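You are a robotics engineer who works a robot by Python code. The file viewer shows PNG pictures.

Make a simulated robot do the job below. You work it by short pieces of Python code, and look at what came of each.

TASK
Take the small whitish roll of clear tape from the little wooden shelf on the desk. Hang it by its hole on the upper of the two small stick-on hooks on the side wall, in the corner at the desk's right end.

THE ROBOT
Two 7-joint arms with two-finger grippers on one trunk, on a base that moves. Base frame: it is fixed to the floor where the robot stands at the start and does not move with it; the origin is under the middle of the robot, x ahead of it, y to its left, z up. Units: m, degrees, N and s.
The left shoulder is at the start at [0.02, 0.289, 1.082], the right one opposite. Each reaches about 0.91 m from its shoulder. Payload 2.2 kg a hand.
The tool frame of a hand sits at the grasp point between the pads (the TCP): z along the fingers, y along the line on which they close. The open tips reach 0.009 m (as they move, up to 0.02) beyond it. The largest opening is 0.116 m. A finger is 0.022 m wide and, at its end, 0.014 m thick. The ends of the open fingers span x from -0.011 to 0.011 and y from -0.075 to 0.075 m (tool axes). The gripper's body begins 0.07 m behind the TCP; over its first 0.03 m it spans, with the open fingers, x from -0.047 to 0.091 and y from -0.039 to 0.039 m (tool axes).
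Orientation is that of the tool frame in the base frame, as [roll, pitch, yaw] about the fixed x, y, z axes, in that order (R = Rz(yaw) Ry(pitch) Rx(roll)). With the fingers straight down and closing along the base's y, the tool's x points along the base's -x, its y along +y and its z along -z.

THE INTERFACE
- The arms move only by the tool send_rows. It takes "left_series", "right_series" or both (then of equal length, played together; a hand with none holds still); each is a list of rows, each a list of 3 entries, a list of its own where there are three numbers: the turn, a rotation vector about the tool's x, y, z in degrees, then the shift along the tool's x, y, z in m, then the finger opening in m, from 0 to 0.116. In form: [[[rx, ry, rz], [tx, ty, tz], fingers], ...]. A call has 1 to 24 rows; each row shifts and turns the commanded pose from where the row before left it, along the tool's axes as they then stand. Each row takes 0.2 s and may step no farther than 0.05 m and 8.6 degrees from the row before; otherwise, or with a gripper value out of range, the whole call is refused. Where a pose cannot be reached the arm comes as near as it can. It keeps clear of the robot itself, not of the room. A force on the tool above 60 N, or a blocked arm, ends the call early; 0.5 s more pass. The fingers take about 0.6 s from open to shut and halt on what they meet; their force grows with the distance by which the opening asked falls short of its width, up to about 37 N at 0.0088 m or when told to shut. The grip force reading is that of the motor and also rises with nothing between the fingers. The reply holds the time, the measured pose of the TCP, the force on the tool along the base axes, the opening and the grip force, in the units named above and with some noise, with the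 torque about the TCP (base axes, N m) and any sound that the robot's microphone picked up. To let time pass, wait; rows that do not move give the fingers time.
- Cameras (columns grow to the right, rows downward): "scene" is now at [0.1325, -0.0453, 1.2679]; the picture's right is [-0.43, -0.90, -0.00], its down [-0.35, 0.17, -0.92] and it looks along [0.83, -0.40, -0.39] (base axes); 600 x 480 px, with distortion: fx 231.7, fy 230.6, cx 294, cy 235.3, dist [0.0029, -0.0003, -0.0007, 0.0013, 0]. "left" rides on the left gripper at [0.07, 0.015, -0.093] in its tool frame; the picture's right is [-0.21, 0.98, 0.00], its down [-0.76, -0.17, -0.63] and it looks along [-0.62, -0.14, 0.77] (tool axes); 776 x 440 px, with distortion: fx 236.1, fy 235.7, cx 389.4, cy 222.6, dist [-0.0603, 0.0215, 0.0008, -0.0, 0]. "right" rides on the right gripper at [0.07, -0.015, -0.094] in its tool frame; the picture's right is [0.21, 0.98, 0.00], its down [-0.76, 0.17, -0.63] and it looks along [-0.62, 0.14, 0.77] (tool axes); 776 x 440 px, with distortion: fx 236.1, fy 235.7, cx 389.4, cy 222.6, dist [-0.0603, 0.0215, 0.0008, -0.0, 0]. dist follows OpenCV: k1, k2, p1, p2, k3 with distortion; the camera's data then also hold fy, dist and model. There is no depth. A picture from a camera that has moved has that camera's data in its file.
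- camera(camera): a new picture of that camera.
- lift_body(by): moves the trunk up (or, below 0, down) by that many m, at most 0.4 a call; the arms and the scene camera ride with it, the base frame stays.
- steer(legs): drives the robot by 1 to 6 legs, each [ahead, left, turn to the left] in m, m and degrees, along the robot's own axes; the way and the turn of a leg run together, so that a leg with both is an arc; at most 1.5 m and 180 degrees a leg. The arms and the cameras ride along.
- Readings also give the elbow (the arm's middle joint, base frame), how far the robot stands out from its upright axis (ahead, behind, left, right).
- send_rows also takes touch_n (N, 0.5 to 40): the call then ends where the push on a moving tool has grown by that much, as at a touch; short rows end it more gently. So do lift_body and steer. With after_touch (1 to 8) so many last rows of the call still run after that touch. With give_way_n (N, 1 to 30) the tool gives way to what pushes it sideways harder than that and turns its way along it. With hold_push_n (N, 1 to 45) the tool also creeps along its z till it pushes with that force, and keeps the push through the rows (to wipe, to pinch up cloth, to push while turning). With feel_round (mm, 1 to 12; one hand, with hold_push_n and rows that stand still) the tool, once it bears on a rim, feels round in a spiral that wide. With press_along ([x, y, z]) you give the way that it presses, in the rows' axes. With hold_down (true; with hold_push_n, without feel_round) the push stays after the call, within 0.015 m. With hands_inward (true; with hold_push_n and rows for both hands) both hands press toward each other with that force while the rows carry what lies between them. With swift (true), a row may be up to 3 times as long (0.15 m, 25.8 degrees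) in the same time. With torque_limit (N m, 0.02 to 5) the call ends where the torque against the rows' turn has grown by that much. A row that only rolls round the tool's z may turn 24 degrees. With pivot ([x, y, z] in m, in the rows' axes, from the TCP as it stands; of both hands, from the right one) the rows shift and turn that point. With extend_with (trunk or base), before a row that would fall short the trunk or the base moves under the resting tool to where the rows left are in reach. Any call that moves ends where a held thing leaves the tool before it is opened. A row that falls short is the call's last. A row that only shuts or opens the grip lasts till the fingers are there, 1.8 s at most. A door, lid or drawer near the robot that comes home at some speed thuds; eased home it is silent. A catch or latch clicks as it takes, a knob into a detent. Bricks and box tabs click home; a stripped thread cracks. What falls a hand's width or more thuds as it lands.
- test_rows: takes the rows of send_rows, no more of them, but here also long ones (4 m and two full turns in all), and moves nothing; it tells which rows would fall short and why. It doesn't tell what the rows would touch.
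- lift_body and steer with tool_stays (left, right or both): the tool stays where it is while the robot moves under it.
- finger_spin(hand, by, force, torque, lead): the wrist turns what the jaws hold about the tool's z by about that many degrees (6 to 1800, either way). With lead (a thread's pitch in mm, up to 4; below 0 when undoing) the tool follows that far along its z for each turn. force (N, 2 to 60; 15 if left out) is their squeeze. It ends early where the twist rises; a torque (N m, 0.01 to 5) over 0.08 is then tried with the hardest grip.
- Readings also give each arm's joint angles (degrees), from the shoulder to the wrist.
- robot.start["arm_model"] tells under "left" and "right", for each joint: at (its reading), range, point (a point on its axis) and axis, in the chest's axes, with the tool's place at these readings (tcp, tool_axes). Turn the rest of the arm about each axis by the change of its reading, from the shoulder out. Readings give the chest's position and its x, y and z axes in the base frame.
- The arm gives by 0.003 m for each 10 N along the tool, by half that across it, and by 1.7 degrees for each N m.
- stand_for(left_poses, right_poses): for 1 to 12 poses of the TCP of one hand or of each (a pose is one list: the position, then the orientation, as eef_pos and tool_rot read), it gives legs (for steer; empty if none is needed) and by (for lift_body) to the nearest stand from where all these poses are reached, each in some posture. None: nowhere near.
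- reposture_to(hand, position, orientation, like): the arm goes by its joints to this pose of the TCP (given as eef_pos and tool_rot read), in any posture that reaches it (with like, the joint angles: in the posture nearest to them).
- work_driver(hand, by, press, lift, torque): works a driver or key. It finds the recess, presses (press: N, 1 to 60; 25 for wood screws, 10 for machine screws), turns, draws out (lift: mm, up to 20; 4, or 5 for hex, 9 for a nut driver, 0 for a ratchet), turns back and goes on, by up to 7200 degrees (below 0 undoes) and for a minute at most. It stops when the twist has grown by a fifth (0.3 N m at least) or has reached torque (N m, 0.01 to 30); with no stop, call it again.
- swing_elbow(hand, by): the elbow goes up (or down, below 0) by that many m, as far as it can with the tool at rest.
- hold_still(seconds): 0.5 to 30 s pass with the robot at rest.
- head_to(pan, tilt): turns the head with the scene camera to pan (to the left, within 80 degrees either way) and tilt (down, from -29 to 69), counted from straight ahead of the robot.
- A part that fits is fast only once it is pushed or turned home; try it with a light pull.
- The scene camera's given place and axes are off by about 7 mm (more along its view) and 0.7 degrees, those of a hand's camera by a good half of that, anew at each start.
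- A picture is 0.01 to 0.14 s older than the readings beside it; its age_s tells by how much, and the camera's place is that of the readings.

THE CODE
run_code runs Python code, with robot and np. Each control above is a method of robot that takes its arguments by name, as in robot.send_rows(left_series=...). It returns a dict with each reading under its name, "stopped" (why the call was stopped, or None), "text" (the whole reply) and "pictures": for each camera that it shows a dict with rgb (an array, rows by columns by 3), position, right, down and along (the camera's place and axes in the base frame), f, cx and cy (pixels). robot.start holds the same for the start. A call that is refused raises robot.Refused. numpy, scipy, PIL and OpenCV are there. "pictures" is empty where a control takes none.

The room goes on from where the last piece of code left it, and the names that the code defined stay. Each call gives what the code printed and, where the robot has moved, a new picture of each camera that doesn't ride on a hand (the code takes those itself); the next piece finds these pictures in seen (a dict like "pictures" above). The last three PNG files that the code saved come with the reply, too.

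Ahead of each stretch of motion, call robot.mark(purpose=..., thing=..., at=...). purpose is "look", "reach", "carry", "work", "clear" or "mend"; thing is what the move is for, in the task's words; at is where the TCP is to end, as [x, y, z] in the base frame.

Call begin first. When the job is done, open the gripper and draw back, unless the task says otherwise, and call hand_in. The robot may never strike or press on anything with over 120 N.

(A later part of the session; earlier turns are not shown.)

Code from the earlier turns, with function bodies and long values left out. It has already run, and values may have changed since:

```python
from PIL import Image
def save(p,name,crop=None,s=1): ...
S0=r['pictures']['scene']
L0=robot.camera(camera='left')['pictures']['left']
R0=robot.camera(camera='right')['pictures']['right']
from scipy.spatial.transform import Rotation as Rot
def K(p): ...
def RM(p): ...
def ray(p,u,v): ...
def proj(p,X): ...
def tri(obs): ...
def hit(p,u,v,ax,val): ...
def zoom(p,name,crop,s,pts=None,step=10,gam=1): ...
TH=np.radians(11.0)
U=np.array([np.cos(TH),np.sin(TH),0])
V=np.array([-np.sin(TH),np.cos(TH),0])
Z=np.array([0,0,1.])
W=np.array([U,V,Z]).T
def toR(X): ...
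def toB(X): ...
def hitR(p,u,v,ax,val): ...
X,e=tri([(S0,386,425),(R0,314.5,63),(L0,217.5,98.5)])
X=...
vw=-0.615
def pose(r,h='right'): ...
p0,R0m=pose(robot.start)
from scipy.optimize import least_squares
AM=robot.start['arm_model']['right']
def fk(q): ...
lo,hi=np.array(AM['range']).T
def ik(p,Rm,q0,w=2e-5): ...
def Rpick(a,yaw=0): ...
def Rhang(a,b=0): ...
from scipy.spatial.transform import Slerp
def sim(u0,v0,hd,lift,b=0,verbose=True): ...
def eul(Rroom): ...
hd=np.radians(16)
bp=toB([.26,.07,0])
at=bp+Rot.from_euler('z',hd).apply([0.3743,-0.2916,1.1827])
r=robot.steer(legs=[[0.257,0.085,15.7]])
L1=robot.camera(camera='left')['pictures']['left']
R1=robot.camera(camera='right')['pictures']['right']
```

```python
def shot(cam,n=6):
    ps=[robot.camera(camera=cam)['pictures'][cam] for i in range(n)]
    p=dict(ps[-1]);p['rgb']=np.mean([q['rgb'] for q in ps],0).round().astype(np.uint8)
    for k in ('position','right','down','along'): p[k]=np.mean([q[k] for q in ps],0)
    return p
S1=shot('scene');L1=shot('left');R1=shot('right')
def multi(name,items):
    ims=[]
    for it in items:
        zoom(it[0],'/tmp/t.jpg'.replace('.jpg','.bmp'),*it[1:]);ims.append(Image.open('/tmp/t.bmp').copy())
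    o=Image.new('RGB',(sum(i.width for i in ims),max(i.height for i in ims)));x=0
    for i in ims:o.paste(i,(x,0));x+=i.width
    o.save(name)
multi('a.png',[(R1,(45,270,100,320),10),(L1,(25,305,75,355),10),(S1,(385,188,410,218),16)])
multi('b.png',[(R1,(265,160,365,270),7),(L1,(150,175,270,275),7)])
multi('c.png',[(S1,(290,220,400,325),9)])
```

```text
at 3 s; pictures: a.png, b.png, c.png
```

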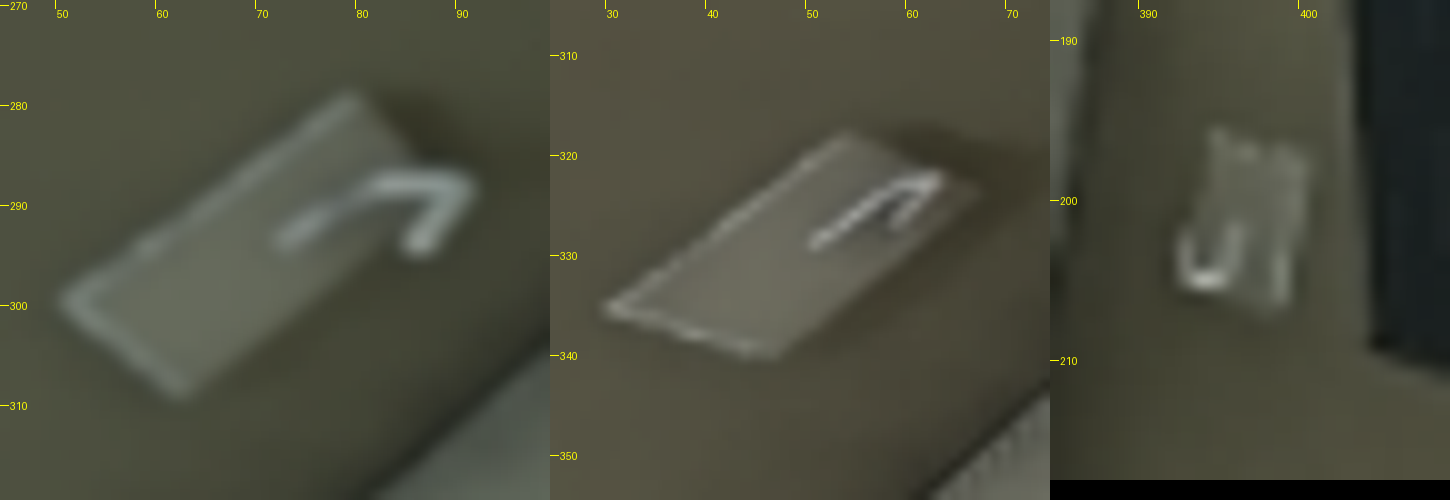

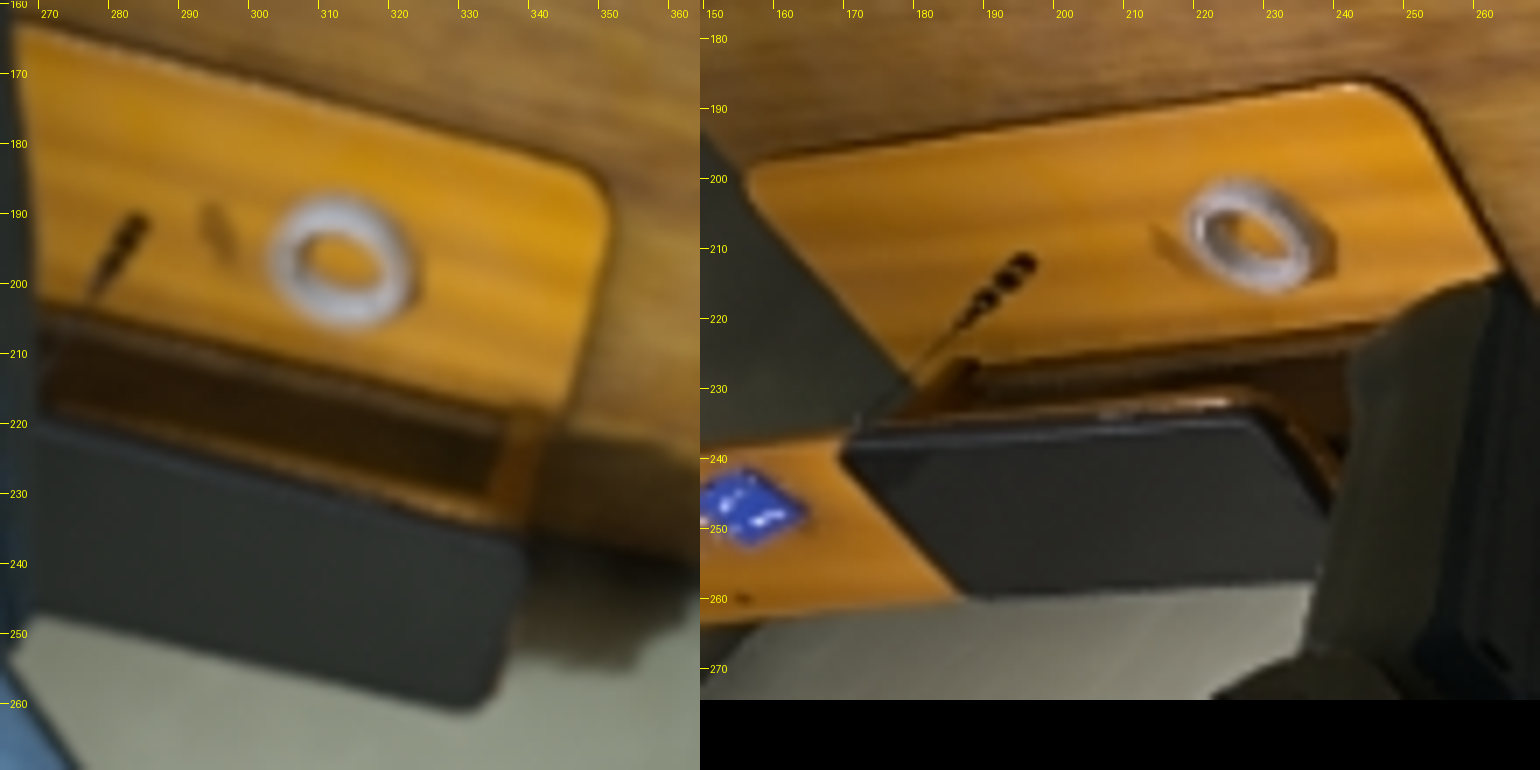

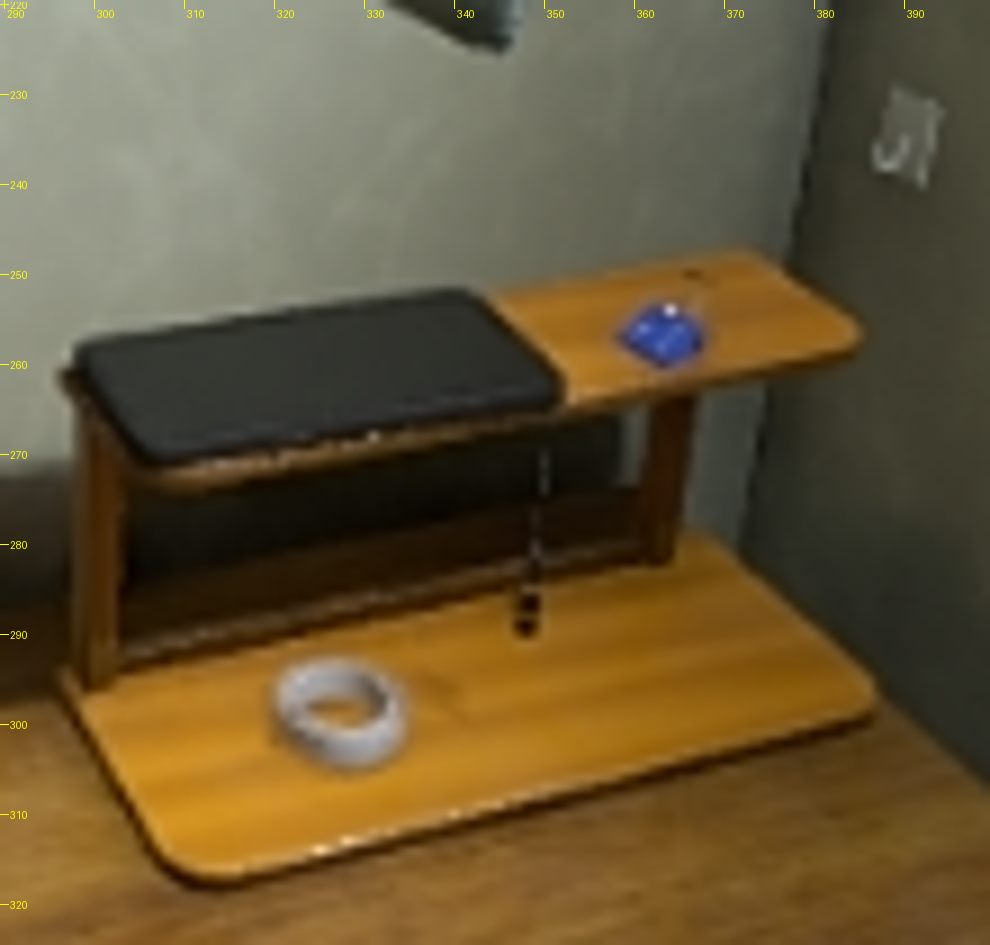

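```python
VIEWS={'S0':S0,'L0':L0,'R0':R0,'S1':S1,'L1':L1,'R1':R1}
OBS={
'roll':{'S0':(216.6,271.5),'L0':(365.8,265.8),'R0':(402.3,288),'S1':(327.5,298.6),'L1':(228,208.2),'R1':(313.2,196.8)},
'blue':{'S0':(242.7,233.4),'L0':(328,309.3),'S1':(363.2,256.8),'L1':(156,246.8)},
'box':{'S0':(276.5,329),'L0':(285,178),'R0':(396,194.5),'S1':(436,416.5),'L1':(93,41)},
'box2':{'S0':(192,361),'L0':(367.5,156),'R0':(480,207),'S1':(327,443.5),'L1':(218.7,45.3),'R1':(439.5,65)},
'bead':{'S1':(347.9,289.1),'L1':(195.7,212.4),'R1':(284.2,191.7),'L0':(345.3,275.3),'R0':(385.3,294)},
'pTN':{'R1':(50.3,299.6),'L1':(29.5,335.3),'S1':(400.7,197.2)},
'pTF':{'R1':(62.8,309.5),'L1':(47,340.6),'S1':(394.6,195.4)},
'pBN':{'R1':(79.6,278.5),'L1':(54.3,317.6),'S1':(399.2,207.2),'S0':(269.6,192.2)},
'tip':{'R1':(86.3,294.0),'L1':(59,326.8),'S1':(392.9,202.2),'S0':(264.8,189)},
'obend':{'R1':(90.6,288),'L1':(63,322.3),'S1':(393.2,205)},
'ibend':{'R1':(82,287.8),'L1':(58.3,323.3),'S1':(395.5,204.6)},
'root':{'R1':(72.5,293.6),'L1':(51,328.8),'S1':(396.1,201.8)},
'knot':{'S1':(366.5,250),'L1':(155.7,260),'S0':(248.8,229),'L0':(324.3,317.8)},
}
def corr(p,c):
    q=dict(p);R=RM(p);u_,s_,v_=np.linalg.svd(R);R=u_@v_
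    q['position']=p['position']+R@c[:3];R=R@Rot.from_rotvec(c[3:]).as_matrix()
    q['right'],q['down'],q['along']=R.T;return q
def BA(extra=None):
    names=list(OBS);X0=[tri([(VIEWS[v],*uv) for v,uv in OBS[n].items()])[0] for n in names]
    sig=np.r_[[.004,.004,.006],[np.radians(.45)]*3,[.0025]*3,[np.radians(.25)]*3,[.0025]*3,[np.radians(.25)]*3]
    def f(x):
        C={k:x[6*i:6*i+6] for i,k in enumerate('SLR')};X=x[18:].reshape(-1,3)
        P={v:corr(p,C[v[0]]) for v,p in VIEWS.items()}
        out=[x[:18]/sig]
        for n,Xi in zip(names,X):
            for v,uv in OBS[n].items(): out.append((proj(P[v],Xi)[0]-uv)/.5)
        return np.concatenate(out)
    s=least_squares(f,np.r_[np.zeros(18),np.ravel(X0)],x_scale=.003,loss='soft_l1',f_scale=2)
    C={k:s.x[6*i:6*i+6] for i,k in enumerate('SLR')};X=dict(zip(names,s.x[18:].reshape(-1,3)))
    for k in C: print(k,C[k][:3]*1000,np.degrees(C[k][3:]))
    for n in names: print(n,toR(X[n]),{v:tuple(np.round(proj(corr(VIEWS[v],C[v[0]]),X[n])[0]-uv,1).tolist()) for v,uv in OBS[n].items()})
    return C,X
C,PX=BA()
cS1,cL1,cR1=corr(S1,C['S']),corr(L1,C['L']),corr(R1,C['R'])
def ring(c,r,z,n=40):
    t=np.linspace(0,2*np.pi,n,endpoint=False);return toB(np.c_[c[0]+r*np.cos(t),c[1]+r*np.sin(t),np.full(n,z)])
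c=toR(PX['roll']);P=np.r_[ring(c,.0245,c[2]+.006),ring(c,.0245,c[2]-.006),ring(c,.017,c[2]+.006)]
multi('a.png',[(R1,(298,182,330,214),16,proj(cR1,P)),(L1,(212,192,244,224),16,proj(cL1,P)),(S1,(314,286,340,312),20,proj(cS1,P))])
```

```text
S [ -1.7331 -11.2775  -1.1174] [-0.1531 -0.1895 -0.5091]
L [ 1.2569 -2.641  -0.7941] [-0.1593 -0.1609  0.4251]
R [-1.7479  0.0152  2.1784] [-0.1875  0.0268  0.1153]
roll [ 0.9634 -0.2949  0.7709] {'S0': (-0.0, 0.4), 'L0': (-0.4, 0.0), 'R0': (-0.2, 0.6), 'S1': (0.2, -0.1), 'L1': (0.2, -0.1), 'R1': (0.3, 0.1)}
blue [ 0.9684 -0.4232  0.9076] {'S0': (-0.1, 0.3), 'L0': (0.2, 0.1), 'S1': (0.3, -0.0), 'L1': (-0.0, 0.0)}
box [ 0.5708 -0.3339  0.76  ] {'S0': (-0.5, 0.4), 'L0': (-0.3, 0.2), 'R0': (-0.4, 0.1), 'S1': (0.1, -0.5), 'L1': (0.3, -0.7)}
box2 [ 0.6051 -0.1056  0.7605] {'S0': (-1.1, 0.3), 'L0': (-1.0, -0.2), 'R0': (-0.6, 0.2), 'S1': (-0.1, -0.7), 'L1': (0.3, 0.0), 'R1': (0.2, -0.6)}
bead [ 0.9389 -0.3554  0.8117] {'S1': (0.2, 0.1), 'L1': (0.1, -0.3), 'R1': (-0.1, 0.0), 'L0': (0.2, 0.2), 'R0': (-0.0, 0.2)}
pTN [ 1.0252 -0.5922  1.086 ] {'R1': (-0.0, 0.0), 'L1': (-0.0, 0.0), 'S1': (-0.0, 0.2)}
pTF [ 1.0545 -0.5922  1.0861] {'R1': (0.0, 0.0), 'L1': (-0.0, 0.0), 'S1': (0.1, 0.1)}
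pBN [ 1.0266 -0.5937  1.0491] {'R1': (-0.0, 0.1), 'L1': (-0.1, -0.0), 'S1': (-0.4, 0.1), 'S0': (0.1, 0.3)}
tip [ 1.0398 -0.5764  1.0658] {'R1': (0.1, -0.1), 'L1': (0.0, 0.2), 'S1': (0.2, 0.1), 'S0': (-0.0, -0.2)}
obend [ 1.0387 -0.5789  1.0561] {'R1': (0.1, -0.0), 'L1': (0.0, 0.1), 'S1': (0.2, -0.0)}
ibend [ 1.0395 -0.5893  1.0569] {'R1': (0.1, -0.1), 'L1': (0.0, 0.2), 'S1': (0.1, -0.2)}
root [ 1.0399 -0.5914  1.0676] {'R1': (0.1, 0.0), 'L1': (0.1, -0.1), 'S1': (0.4, -0.3)}
knot [ 1.0205 -0.4755  0.9001] {'S1': (0.2, -0.0), 'L1': (0.1, -0.0), 'S0': (-0.1, 0.1), 'L0': (0.1, 0.1)}
at 3 s; pictures: a.png
```

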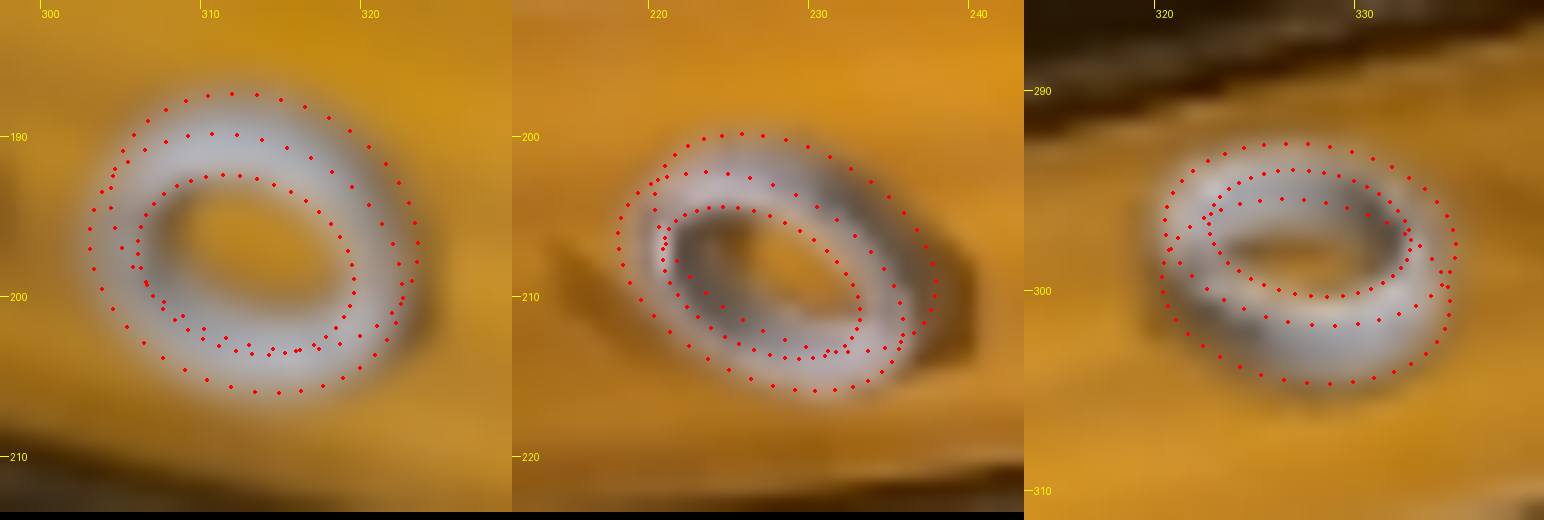

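```python
print('upper edge',hitR(cL1,200,234.5,2,.897),hitR(cR1,300,223,2,.897),hitR(cS1,330,269.5,2,.897),hitR(cS1,375,261.5,2,.897))
print('lower edge',hitR(cL1,200,191.5,2,.765),hitR(cR1,310,174.5,2,.765),hitR(cS1,340,310.7,2,.765))
def state(): return robot.camera(camera='right')
def cur(r=None):
    p,Rm=pose(r);return toR(p),W.T@Rm
def rows_from(start,poses,widths):
    p,Rm=start;rows=[]
    for (pn,Rn),w in zip(poses,widths):
        rv=Rot.from_matrix(Rm.T@Rn).as_rotvec(degrees=True);t=Rm.T@(pn-p)
        rows.append([[float(x) for x in rv],[float(x) for x in t],float(w)]);p,Rm=pn,Rn
    return rows
from math import comb
def path(start,ctrl,Rend,n,w0,w1,ease=.6,rs=(0,1)):
    P=np.array([start[0]]+list(ctrl),float);k=len(P)-1;sl=Slerp([0,1],Rot.from_matrix([start[1],Rend]))
    t=np.linspace(0,1,n+1)[1:];s=t-ease*np.sin(2*np.pi*t)/(2*np.pi)
    poses=[(sum(comb(k,i)*si**i*(1-si)**(k-i)*P[i] for i in range(k+1)),sl(np.clip((si-rs[0])/(rs[1]-rs[0]),0,1)).as_matrix()) for si in s]
    return rows_from(start,poses,[w0+(w1-w0)*min(1,si*1.3) for si in s]),poses
st=cur(r);print(st)
RP=Rpick(45,-6)
pre=np.array([.960,-.2946,.789])-RP[:,2]*0.10
rows,ps=path(st,[[.78,-.27,1.0],pre],RP,15,.114,.068)
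print(pre);print(robot.test_rows(right_series=rows)['text'])
print(state().keys())
```

```text
upper edge [ 0.9531 -0.2933  0.897 ] [ 0.945 -0.294  0.897] [ 0.9481 -0.2861  0.897 ] [ 0.9435 -0.4525  0.897 ]
lower edge [ 0.9021 -0.349   0.765 ] [ 0.9049 -0.3108  0.765 ] [ 0.9021 -0.3074  0.765 ]
(array([ 0.6587, -0.1874,  1.1824]), array([[-0.9962, -0.0872, -0.0019],
       [-0.0872,  0.9962,  0.0016],
       [ 0.0017,  0.0017, -1.    ]]))
[ 0.8897 -0.2872  0.8597]
every row is in reach
dict_keys(['stopped', 'text', 'taken', 'pictures'])
at 3 s; pictures: scene
```

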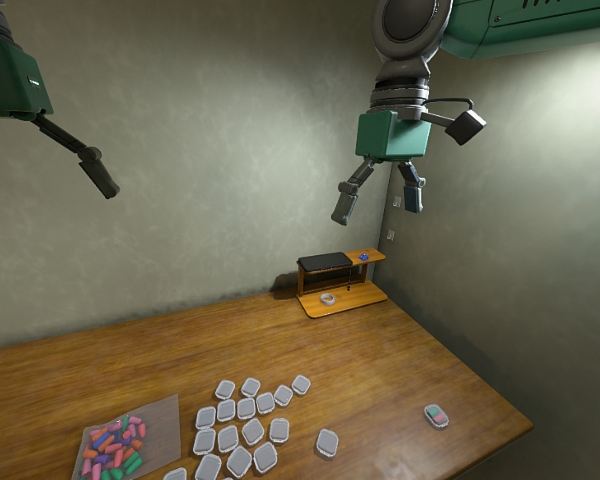

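```python
def L(x): return [float(v) for v in x]
def brief(r):
    p,Rm=cur(r);print('stopped',r['stopped'],'clock',r['clock']);print('room tcp',p,'z',Rm[:,2],'y',Rm[:,1]);print('F room',toR(r['right_contact_force']),'M',r['right_moment'],'w',r['right_width'],'grip',r['right_grasp_force']);print('q',r['right_joint angles'],'elbow',toR(r['right_elbow']),'chest',r['chest position'])
    for l in r['text'].split('\n'):
        if not l.startswith(('left_','right_','chest','clock','trunk','robot x','stands','head')): print(l)
robot.mark(purpose='reach',thing='roll of clear tape',at=L(toB(pre)))
r=robot.send_rows(right_series=rows);brief(r);r2=r
S2=shot('scene');L2=shot('left');R2=shot('right')
zoom(R2,'a.png',(0,0,776,440),2,step=50);zoom(L2,'b.png',(100,100,330,300),5,step=20)
```

```text
stopped None clock 6.6
room tcp [ 0.8894 -0.2852  0.8627] z [ 0.6994 -0.0753 -0.7108] y [ 0.1057  0.9944 -0.0012]
F room [0.3326 0.1391 0.6   ] M [0.01, 0.02, -0.03] w 0.0677 grip 0.1
q [122.4, 53.0, 35.6, 112.0, -137.0, -46.7, 94.4] elbow [ 0.542  -0.4707  1.1826] chest [0.2453, 0.1171, 1.0813]
right joints allow a turn about the tool's z of: [90.0, -320.0]
at 7 s; pictures: scene, a.png, b.png
```

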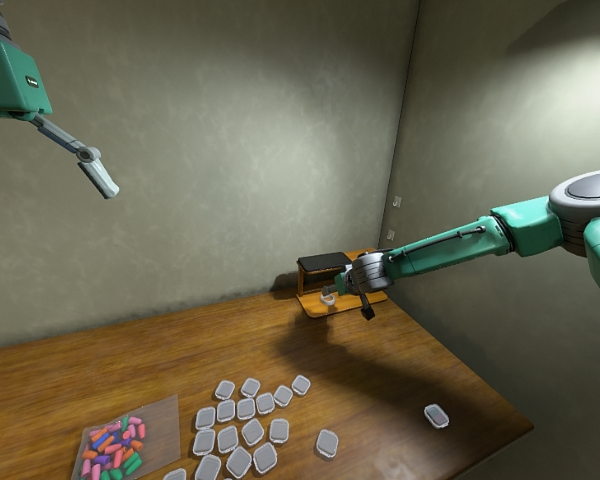

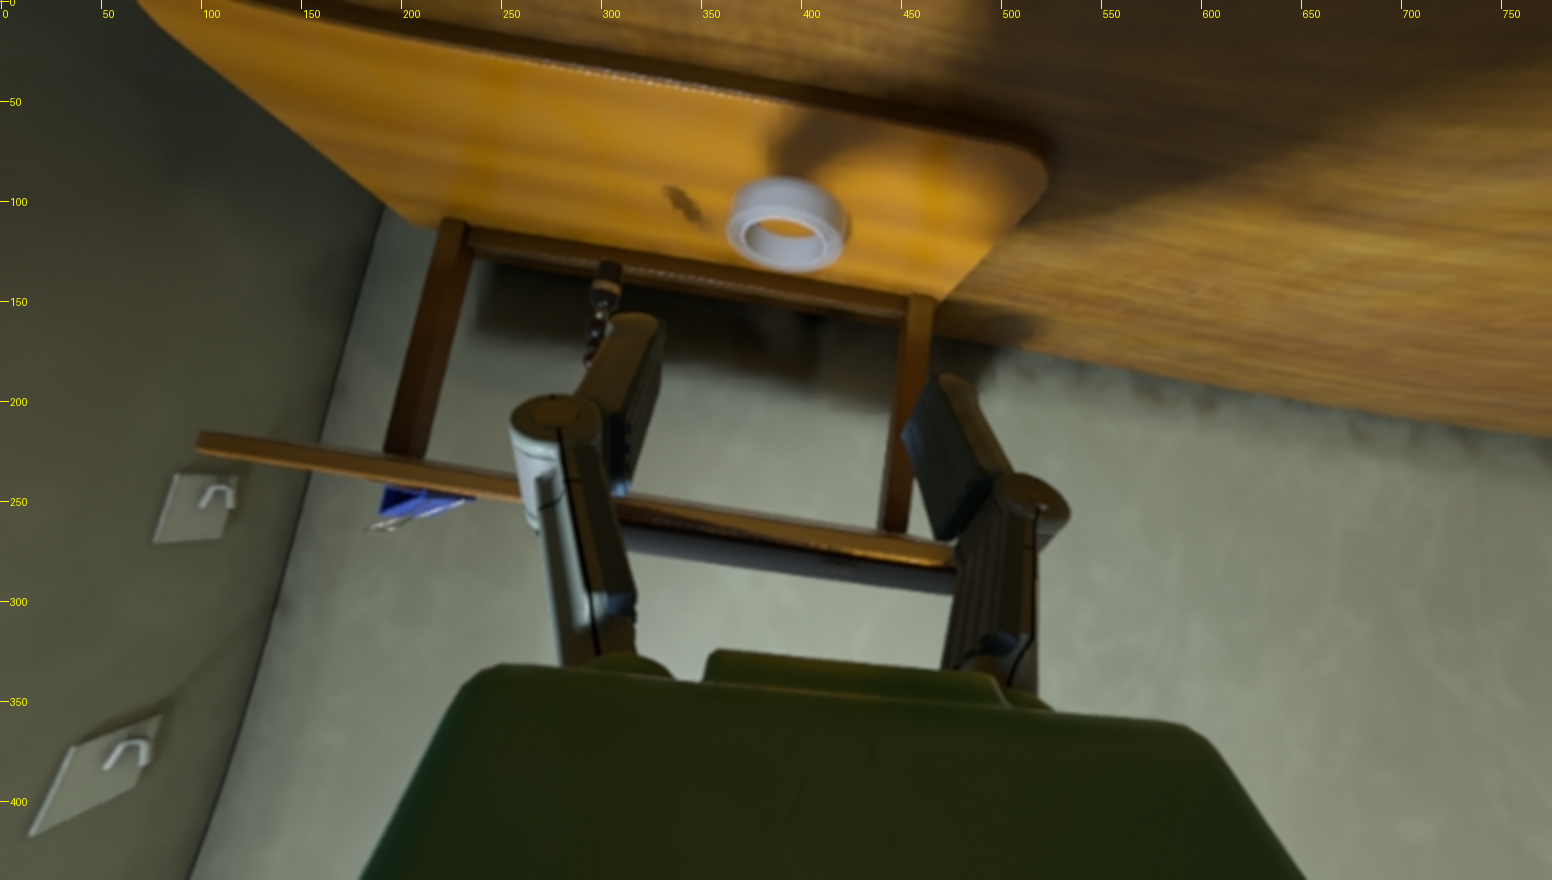

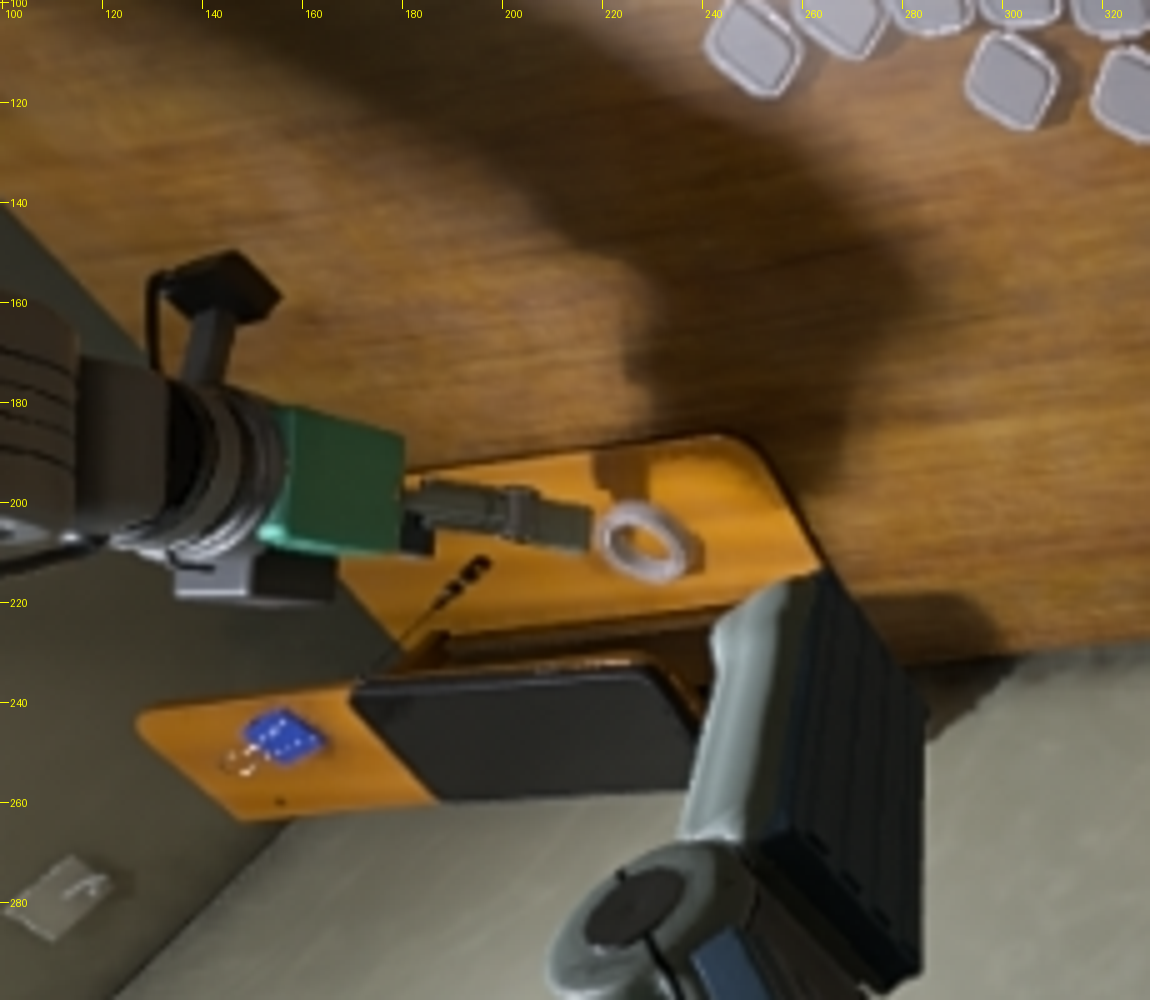

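```python
cR2=corr(R2,C['R'])
multi('a.png',[(R2,(355,80,430,142),14,proj(cR2,P))])
multi('b.png',[(R2,(5,350,90,425),12,proj(cR2,[PX[k] for k in ['pTN','pTF','pBN','tip','obend','ibend','root']]),10,.7)])
p2,Rm2=pose(r2)
F=[p2+Rm2@[x,y,z] for x in(-.011,.011) for y in(-.034,.034) for z in (-.01,0,.01,.02)]
multi('c.png',[(R2,(240,120,550,290),5,proj(cR2,F+[PX['bead']]),10,.5)])
```

```text
at 7 s; pictures: a.png, b.png, c.png
```

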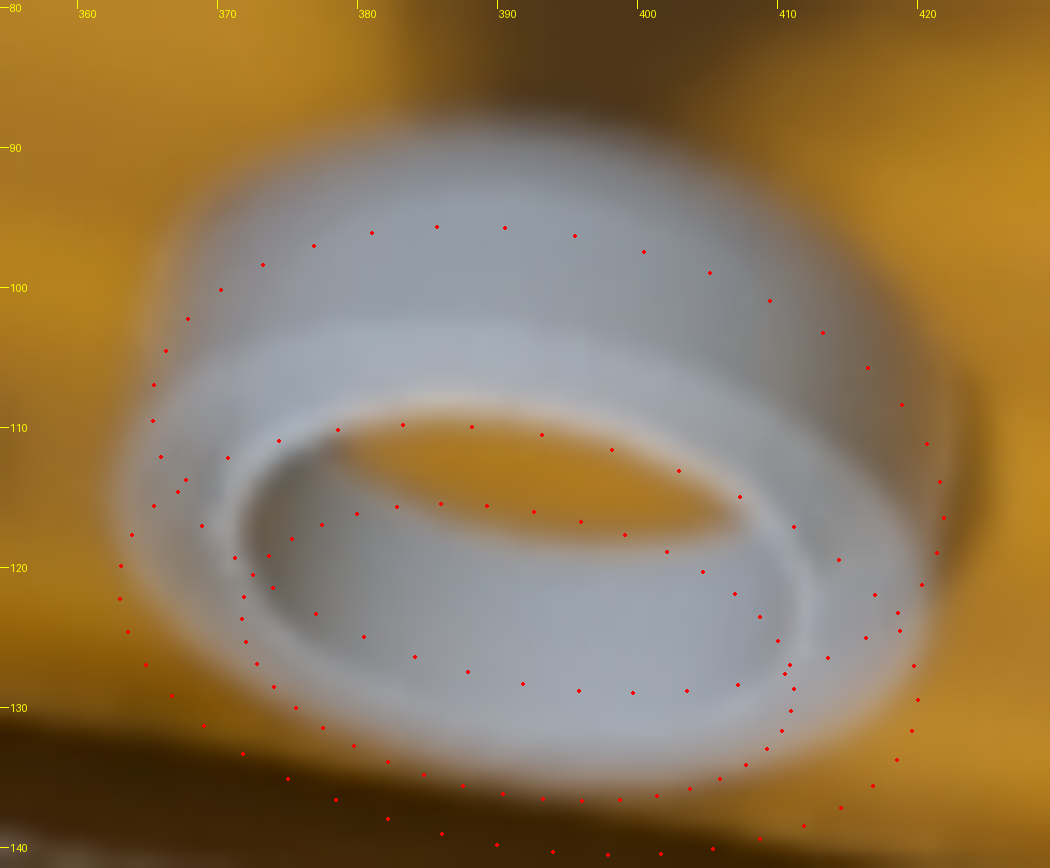

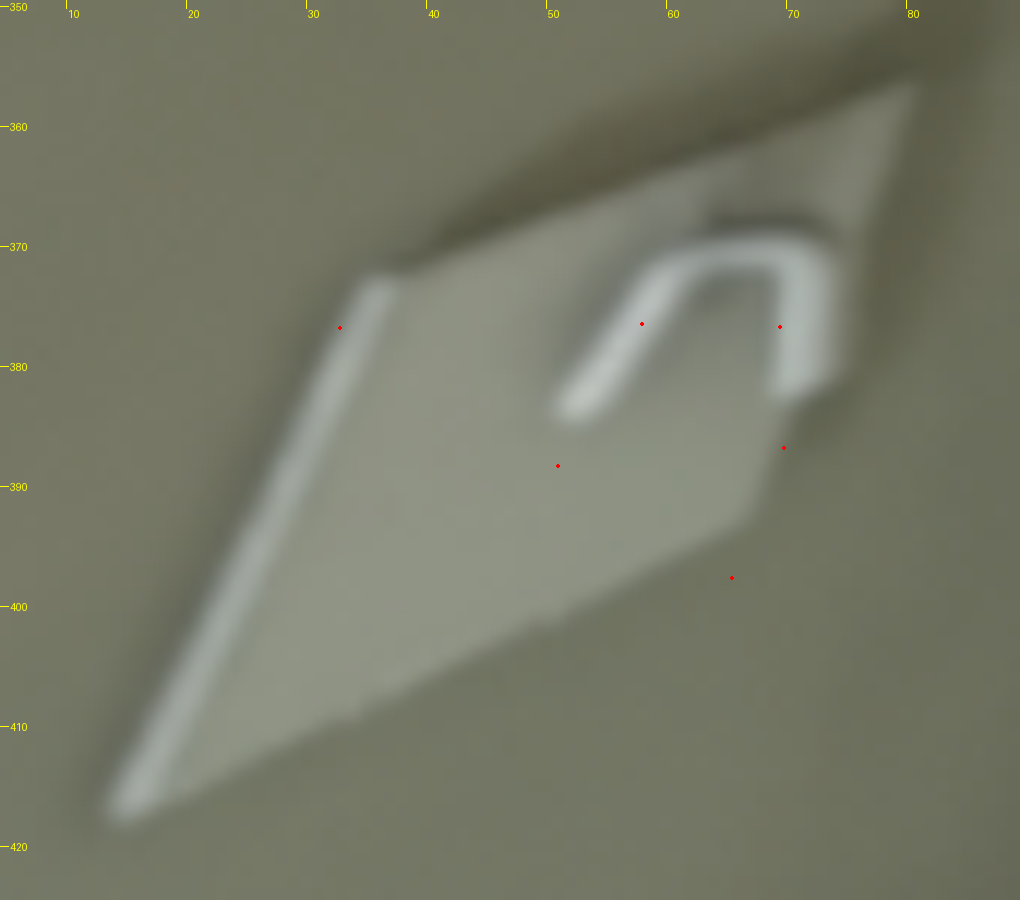

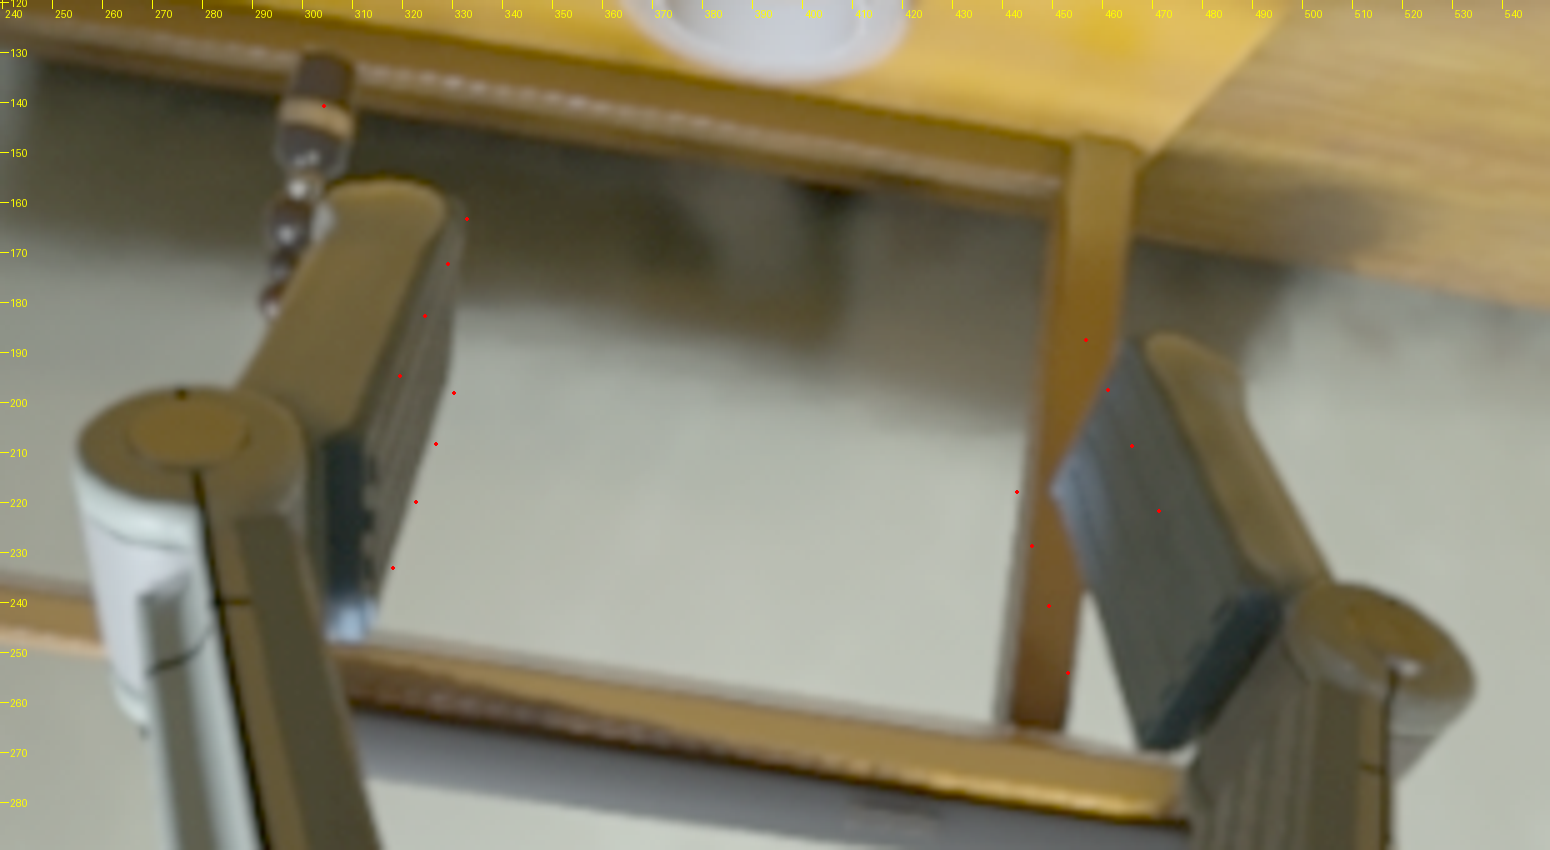

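```python
VIEWS['R2']=R2
for k,uv in dict(pTN=(13.5,418),pTF=(66.8,393),pBN=(35,372.3),tip=(71.3,381),obend=(71.3,370.8),ibend=(60.5,371.3),root=(52.3,383.3),bead=(304.5,135),roll=(392.5,113)).items(): OBS[k]['R2']=uv
C,PX=BA()
cR2=corr(R2,C['R']);cR1=corr(R1,C['R'])
E={'ti':[(371.5,117),(379,110.5),(388,109),(398,111),(406,115.5),(411,122.5),(409,128.5),(398,131),(385,129),(375,123.5)],
'to':[(362.3,115),(366,124.5),(378,132),(397,136),(412,134),(420.5,125),(411,111),(400,105),(388,102.5),(375,103.5)],
'bo':[(390,88),(400,89),(410,93.5),(418,100),(377,90),(368,95)],'bi':[(385,116),(397,118.5),(405,118)]}
def fitroll(p,E,ro):
    def f(x):
        out=[]
        for k,pts in E.items():
            for uv in pts:
                X=hitR(p,*uv,2,x[2]+(x[3] if k[0]=='t' else 0));out.append(np.hypot(*(X[:2]-x[:2]))-(ro if k[1]=='o' else x[4]))
        return out
    s=least_squares(f,[.963,-.295,.76,.012,.017]);return s.x,np.std(s.fun)
for ro in(.024,.0245,.025,.0255,.026):
    x,e=fitroll(cR2,E,ro);print(ro,x,e,proj(cR1,toB([x[0],x[1],x[2]+x[3]/2]))-OBS['roll']['R1'])
print((R2['position']-p2)@Rm2,(R0['position']-p0)@R0m)
for uv,x in [((332,161),.011),((330,194),-.011),((463,188),.011),((449.5,217),-.011),((314,247),-.011),((467,268),-.011),((487,238),.011),((312,208),.011)]:
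    o,d=ray(cR2,*uv);o=(o-p2)@Rm2;d=d@Rm2;print(uv,o+d*(x-o[0])/d[0])
cL2=corr(L2,C['L']);cS2=corr(S2,C['S'])
F=[p2+Rm2@[x,.046,z] for x in(-.011,.011) for z in (0,.02)]+[R2['position']]
multi('a.png',[(L2,(125,140,245,230),7,proj(cL2,F)),(S2,(310,260,385,325),9,proj(cS2,F))])
```

```text
S [ -2.1409 -10.1227   1.9358] [-0.2069 -0.1814 -0.5494]
L [ 1.0035 -2.3234  2.1479] [-0.1133 -0.0917  0.3627]
R [-2.9999  1.4107  5.5127] [-0.0352 -0.0212  0.1622]
roll [ 0.968  -0.2971  0.7641] {'S0': (0.1, 0.7), 'L0': (-0.6, -0.3), 'R0': (-0.3, 0.3), 'S1': (0.2, 0.3), 'L1': (0.6, -0.3), 'R1': (0.2, -0.1), 'R2': (-0.1, 0.4)}
blue [ 0.9721 -0.4249  0.9038] {'S0': (-0.1, 0.3), 'L0': (0.1, 0.2), 'S1': (0.2, -0.0), 'L1': (0.0, -0.0)}
box [ 0.5731 -0.3354  0.7565] {'S0': (-0.5, 0.3), 'L0': (-0.4, 0.2), 'R0': (-0.3, 0.0), 'S1': (0.1, -0.6), 'L1': (0.4, -0.7)}
box2 [ 0.6072 -0.1064  0.7574] {'S0': (-1.2, 0.3), 'L0': (-1.0, -0.1), 'R0': (-0.3, 0.1), 'S1': (-0.1, -0.7), 'L1': (0.4, 0.0), 'R1': (0.0, -0.8)}
bead [ 0.9423 -0.3572  0.8078] {'S1': (0.2, 0.0), 'L1': (0.0, -0.3), 'R1': (-0.2, 0.1), 'L0': (-0.1, 0.2), 'R0': (0.1, 0.4), 'R2': (0.1, -0.1)}
pTN [ 1.0311 -0.5957  1.0824] {'R1': (0.1, 0.3), 'L1': (0.5, 0.3), 'S1': (-0.1, 0.1), 'R2': (-0.2, -0.0)}
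pTF [ 1.0589 -0.5949  1.0826] {'R1': (0.0, -0.1), 'L1': (-0.2, 0.0), 'S1': (0.2, 0.1), 'R2': (0.1, -0.0)}
pBN [ 1.0307 -0.5957  1.046 ] {'R1': (0.2, 0.2), 'L1': (-0.3, 0.1), 'S1': (-0.4, 0.1), 'S0': (0.1, 0.1), 'R2': (-0.1, -0.1)}
tip [ 1.0447 -0.5798  1.0618] {'R1': (-0.1, -0.3), 'L1': (0.1, 0.2), 'S1': (0.3, 0.2), 'S0': (0.1, -0.3), 'R2': (0.1, 0.1)}
obend [ 1.0438 -0.5824  1.0521] {'R1': (-0.0, -0.1), 'L1': (0.1, 0.1), 'S1': (0.3, -0.0), 'R2': (0.0, 0.1)}
ibend [ 1.0444 -0.5921  1.0533] {'R1': (0.2, 0.0), 'L1': (0.1, 0.3), 'S1': (0.1, -0.2), 'R2': (-0.1, -0.1)}
root [ 1.0442 -0.5942  1.0641] {'R1': (0.0, -0.1), 'L1': (-0.2, -0.1), 'S1': (0.5, -0.3), 'R2': (0.1, 0.0)}
knot [ 1.0245 -0.4773  0.8961] {'S1': (0.2, -0.0), 'L1': (0.1, -0.1), 'S0': (-0.2, -0.0), 'L0': (-0.1, 0.1)}
0.024 [ 0.9567 -0.2965  0.766   0.012   0.016 ] 0.00044609206492220854 [[ 0.0793 -1.9518]]
0.0245 [ 0.9605 -0.2966  0.7636  0.0123  0.0163] 0.0004553856496123382 [[ 0.1044 -1.2558]]
0.025 [ 0.9642 -0.2967  0.7612  0.0125  0.0166] 0.00046467923426123586 [[ 0.1292 -0.569 ]]
0.0255 [ 0.9679 -0.2968  0.7588  0.0128  0.017 ] 0.00047397281891647534 [[0.1538 0.1088]]
0.026 [ 0.9717 -0.2969  0.7564  0.013   0.0173] 0.0004832664035863049 [[0.1781 0.7778]]
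[ 0.0708 -0.0154 -0.0945] [ 0.0703 -0.0141 -0.0941]
(332, 161) [ 0.011  -0.0346  0.018 ]
(330, 194) [-0.011  -0.035   0.0214]
(463, 188) [0.011  0.0343 0.0166]
(449.5, 217) [-0.011   0.0359  0.0196]
(314, 247) [-0.011  -0.0337 -0.0202]
(467, 268) [-0.011   0.0366 -0.0193]
(487, 238) [ 0.011   0.0347 -0.0221]
(312, 208) [ 0.011  -0.0343 -0.0218]
at 7 s; pictures: a.png
```

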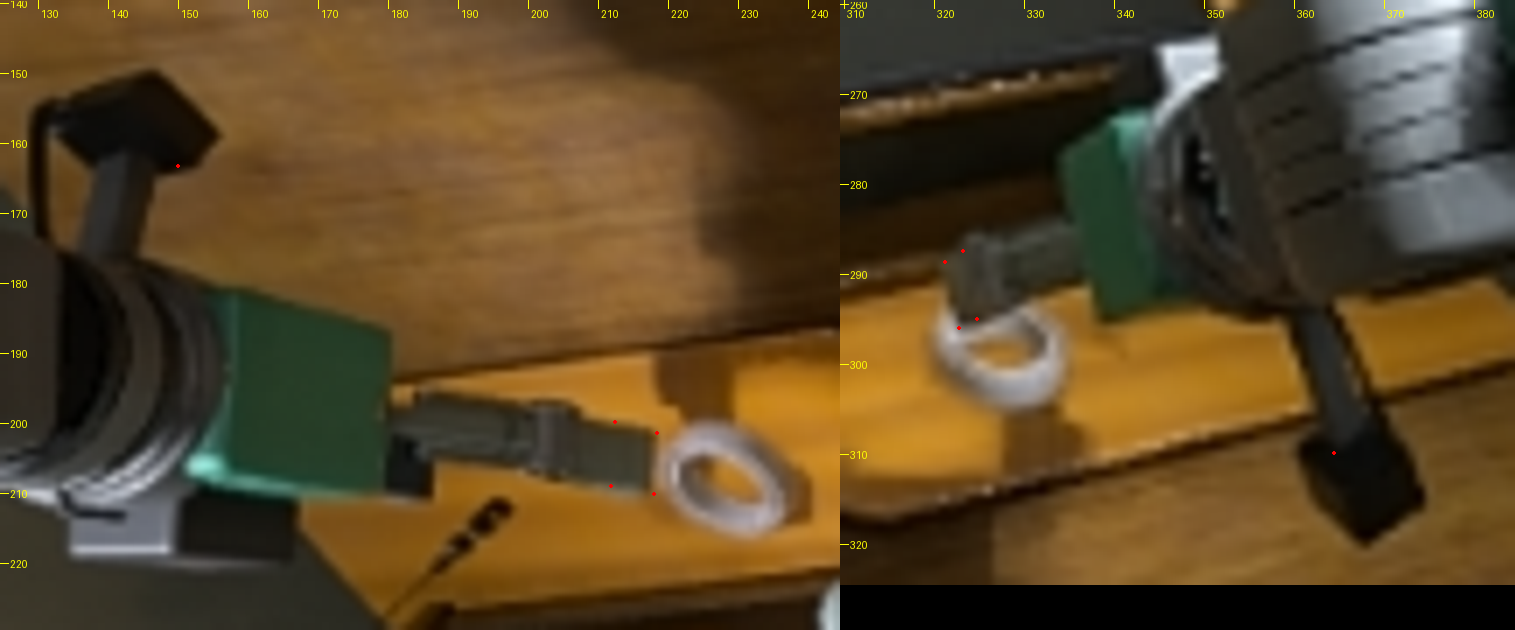

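```python
G=np.array([.9615,-.2962,.7828])
robot.mark(purpose='reach',thing='roll of clear tape',at=L(toB(G)))
rows,ps=path(cur(r),[G-RP[:,2]*.016],RP,6,.064,.064)
r=robot.send_rows(right_series=rows);brief(r);r3=r;print(ps[-1][0])
R3=shot('right');L3=shot('left');cR3=corr(R3,C['R'])
c=[.9675,-.2968];P=np.r_[ring(c,.0255,.759),ring(c,.0255,.7717),ring(c,.017,.7717)]
zoom(R3,'a.png',(200,40,600,300),4,proj(cR3,P),20,.6);zoom(L3,'b.png',(140,140,280,270),7,step=20)
```

```text
stopped None clock 8.2
room tcp [ 0.9487 -0.2944  0.7941] z [ 0.7053 -0.0781 -0.7046] y [ 0.1065  0.9943 -0.0037]
F room [-0.2182  0.4499  0.7   ] M [-0.02, 0.01, -0.01] w 0.0627 grip 0.0
q [109.2, 46.3, 38.0, 95.7, -141.3, -37.7, 97.7] elbow [ 0.5831 -0.4442  1.1485] chest [0.2458, 0.1173, 1.0813]
right joints allow a turn about the tool's z of: [100.0, -320.0]
[ 0.9502 -0.295   0.7941]
at 8 s; pictures: scene, a.png, b.png
```

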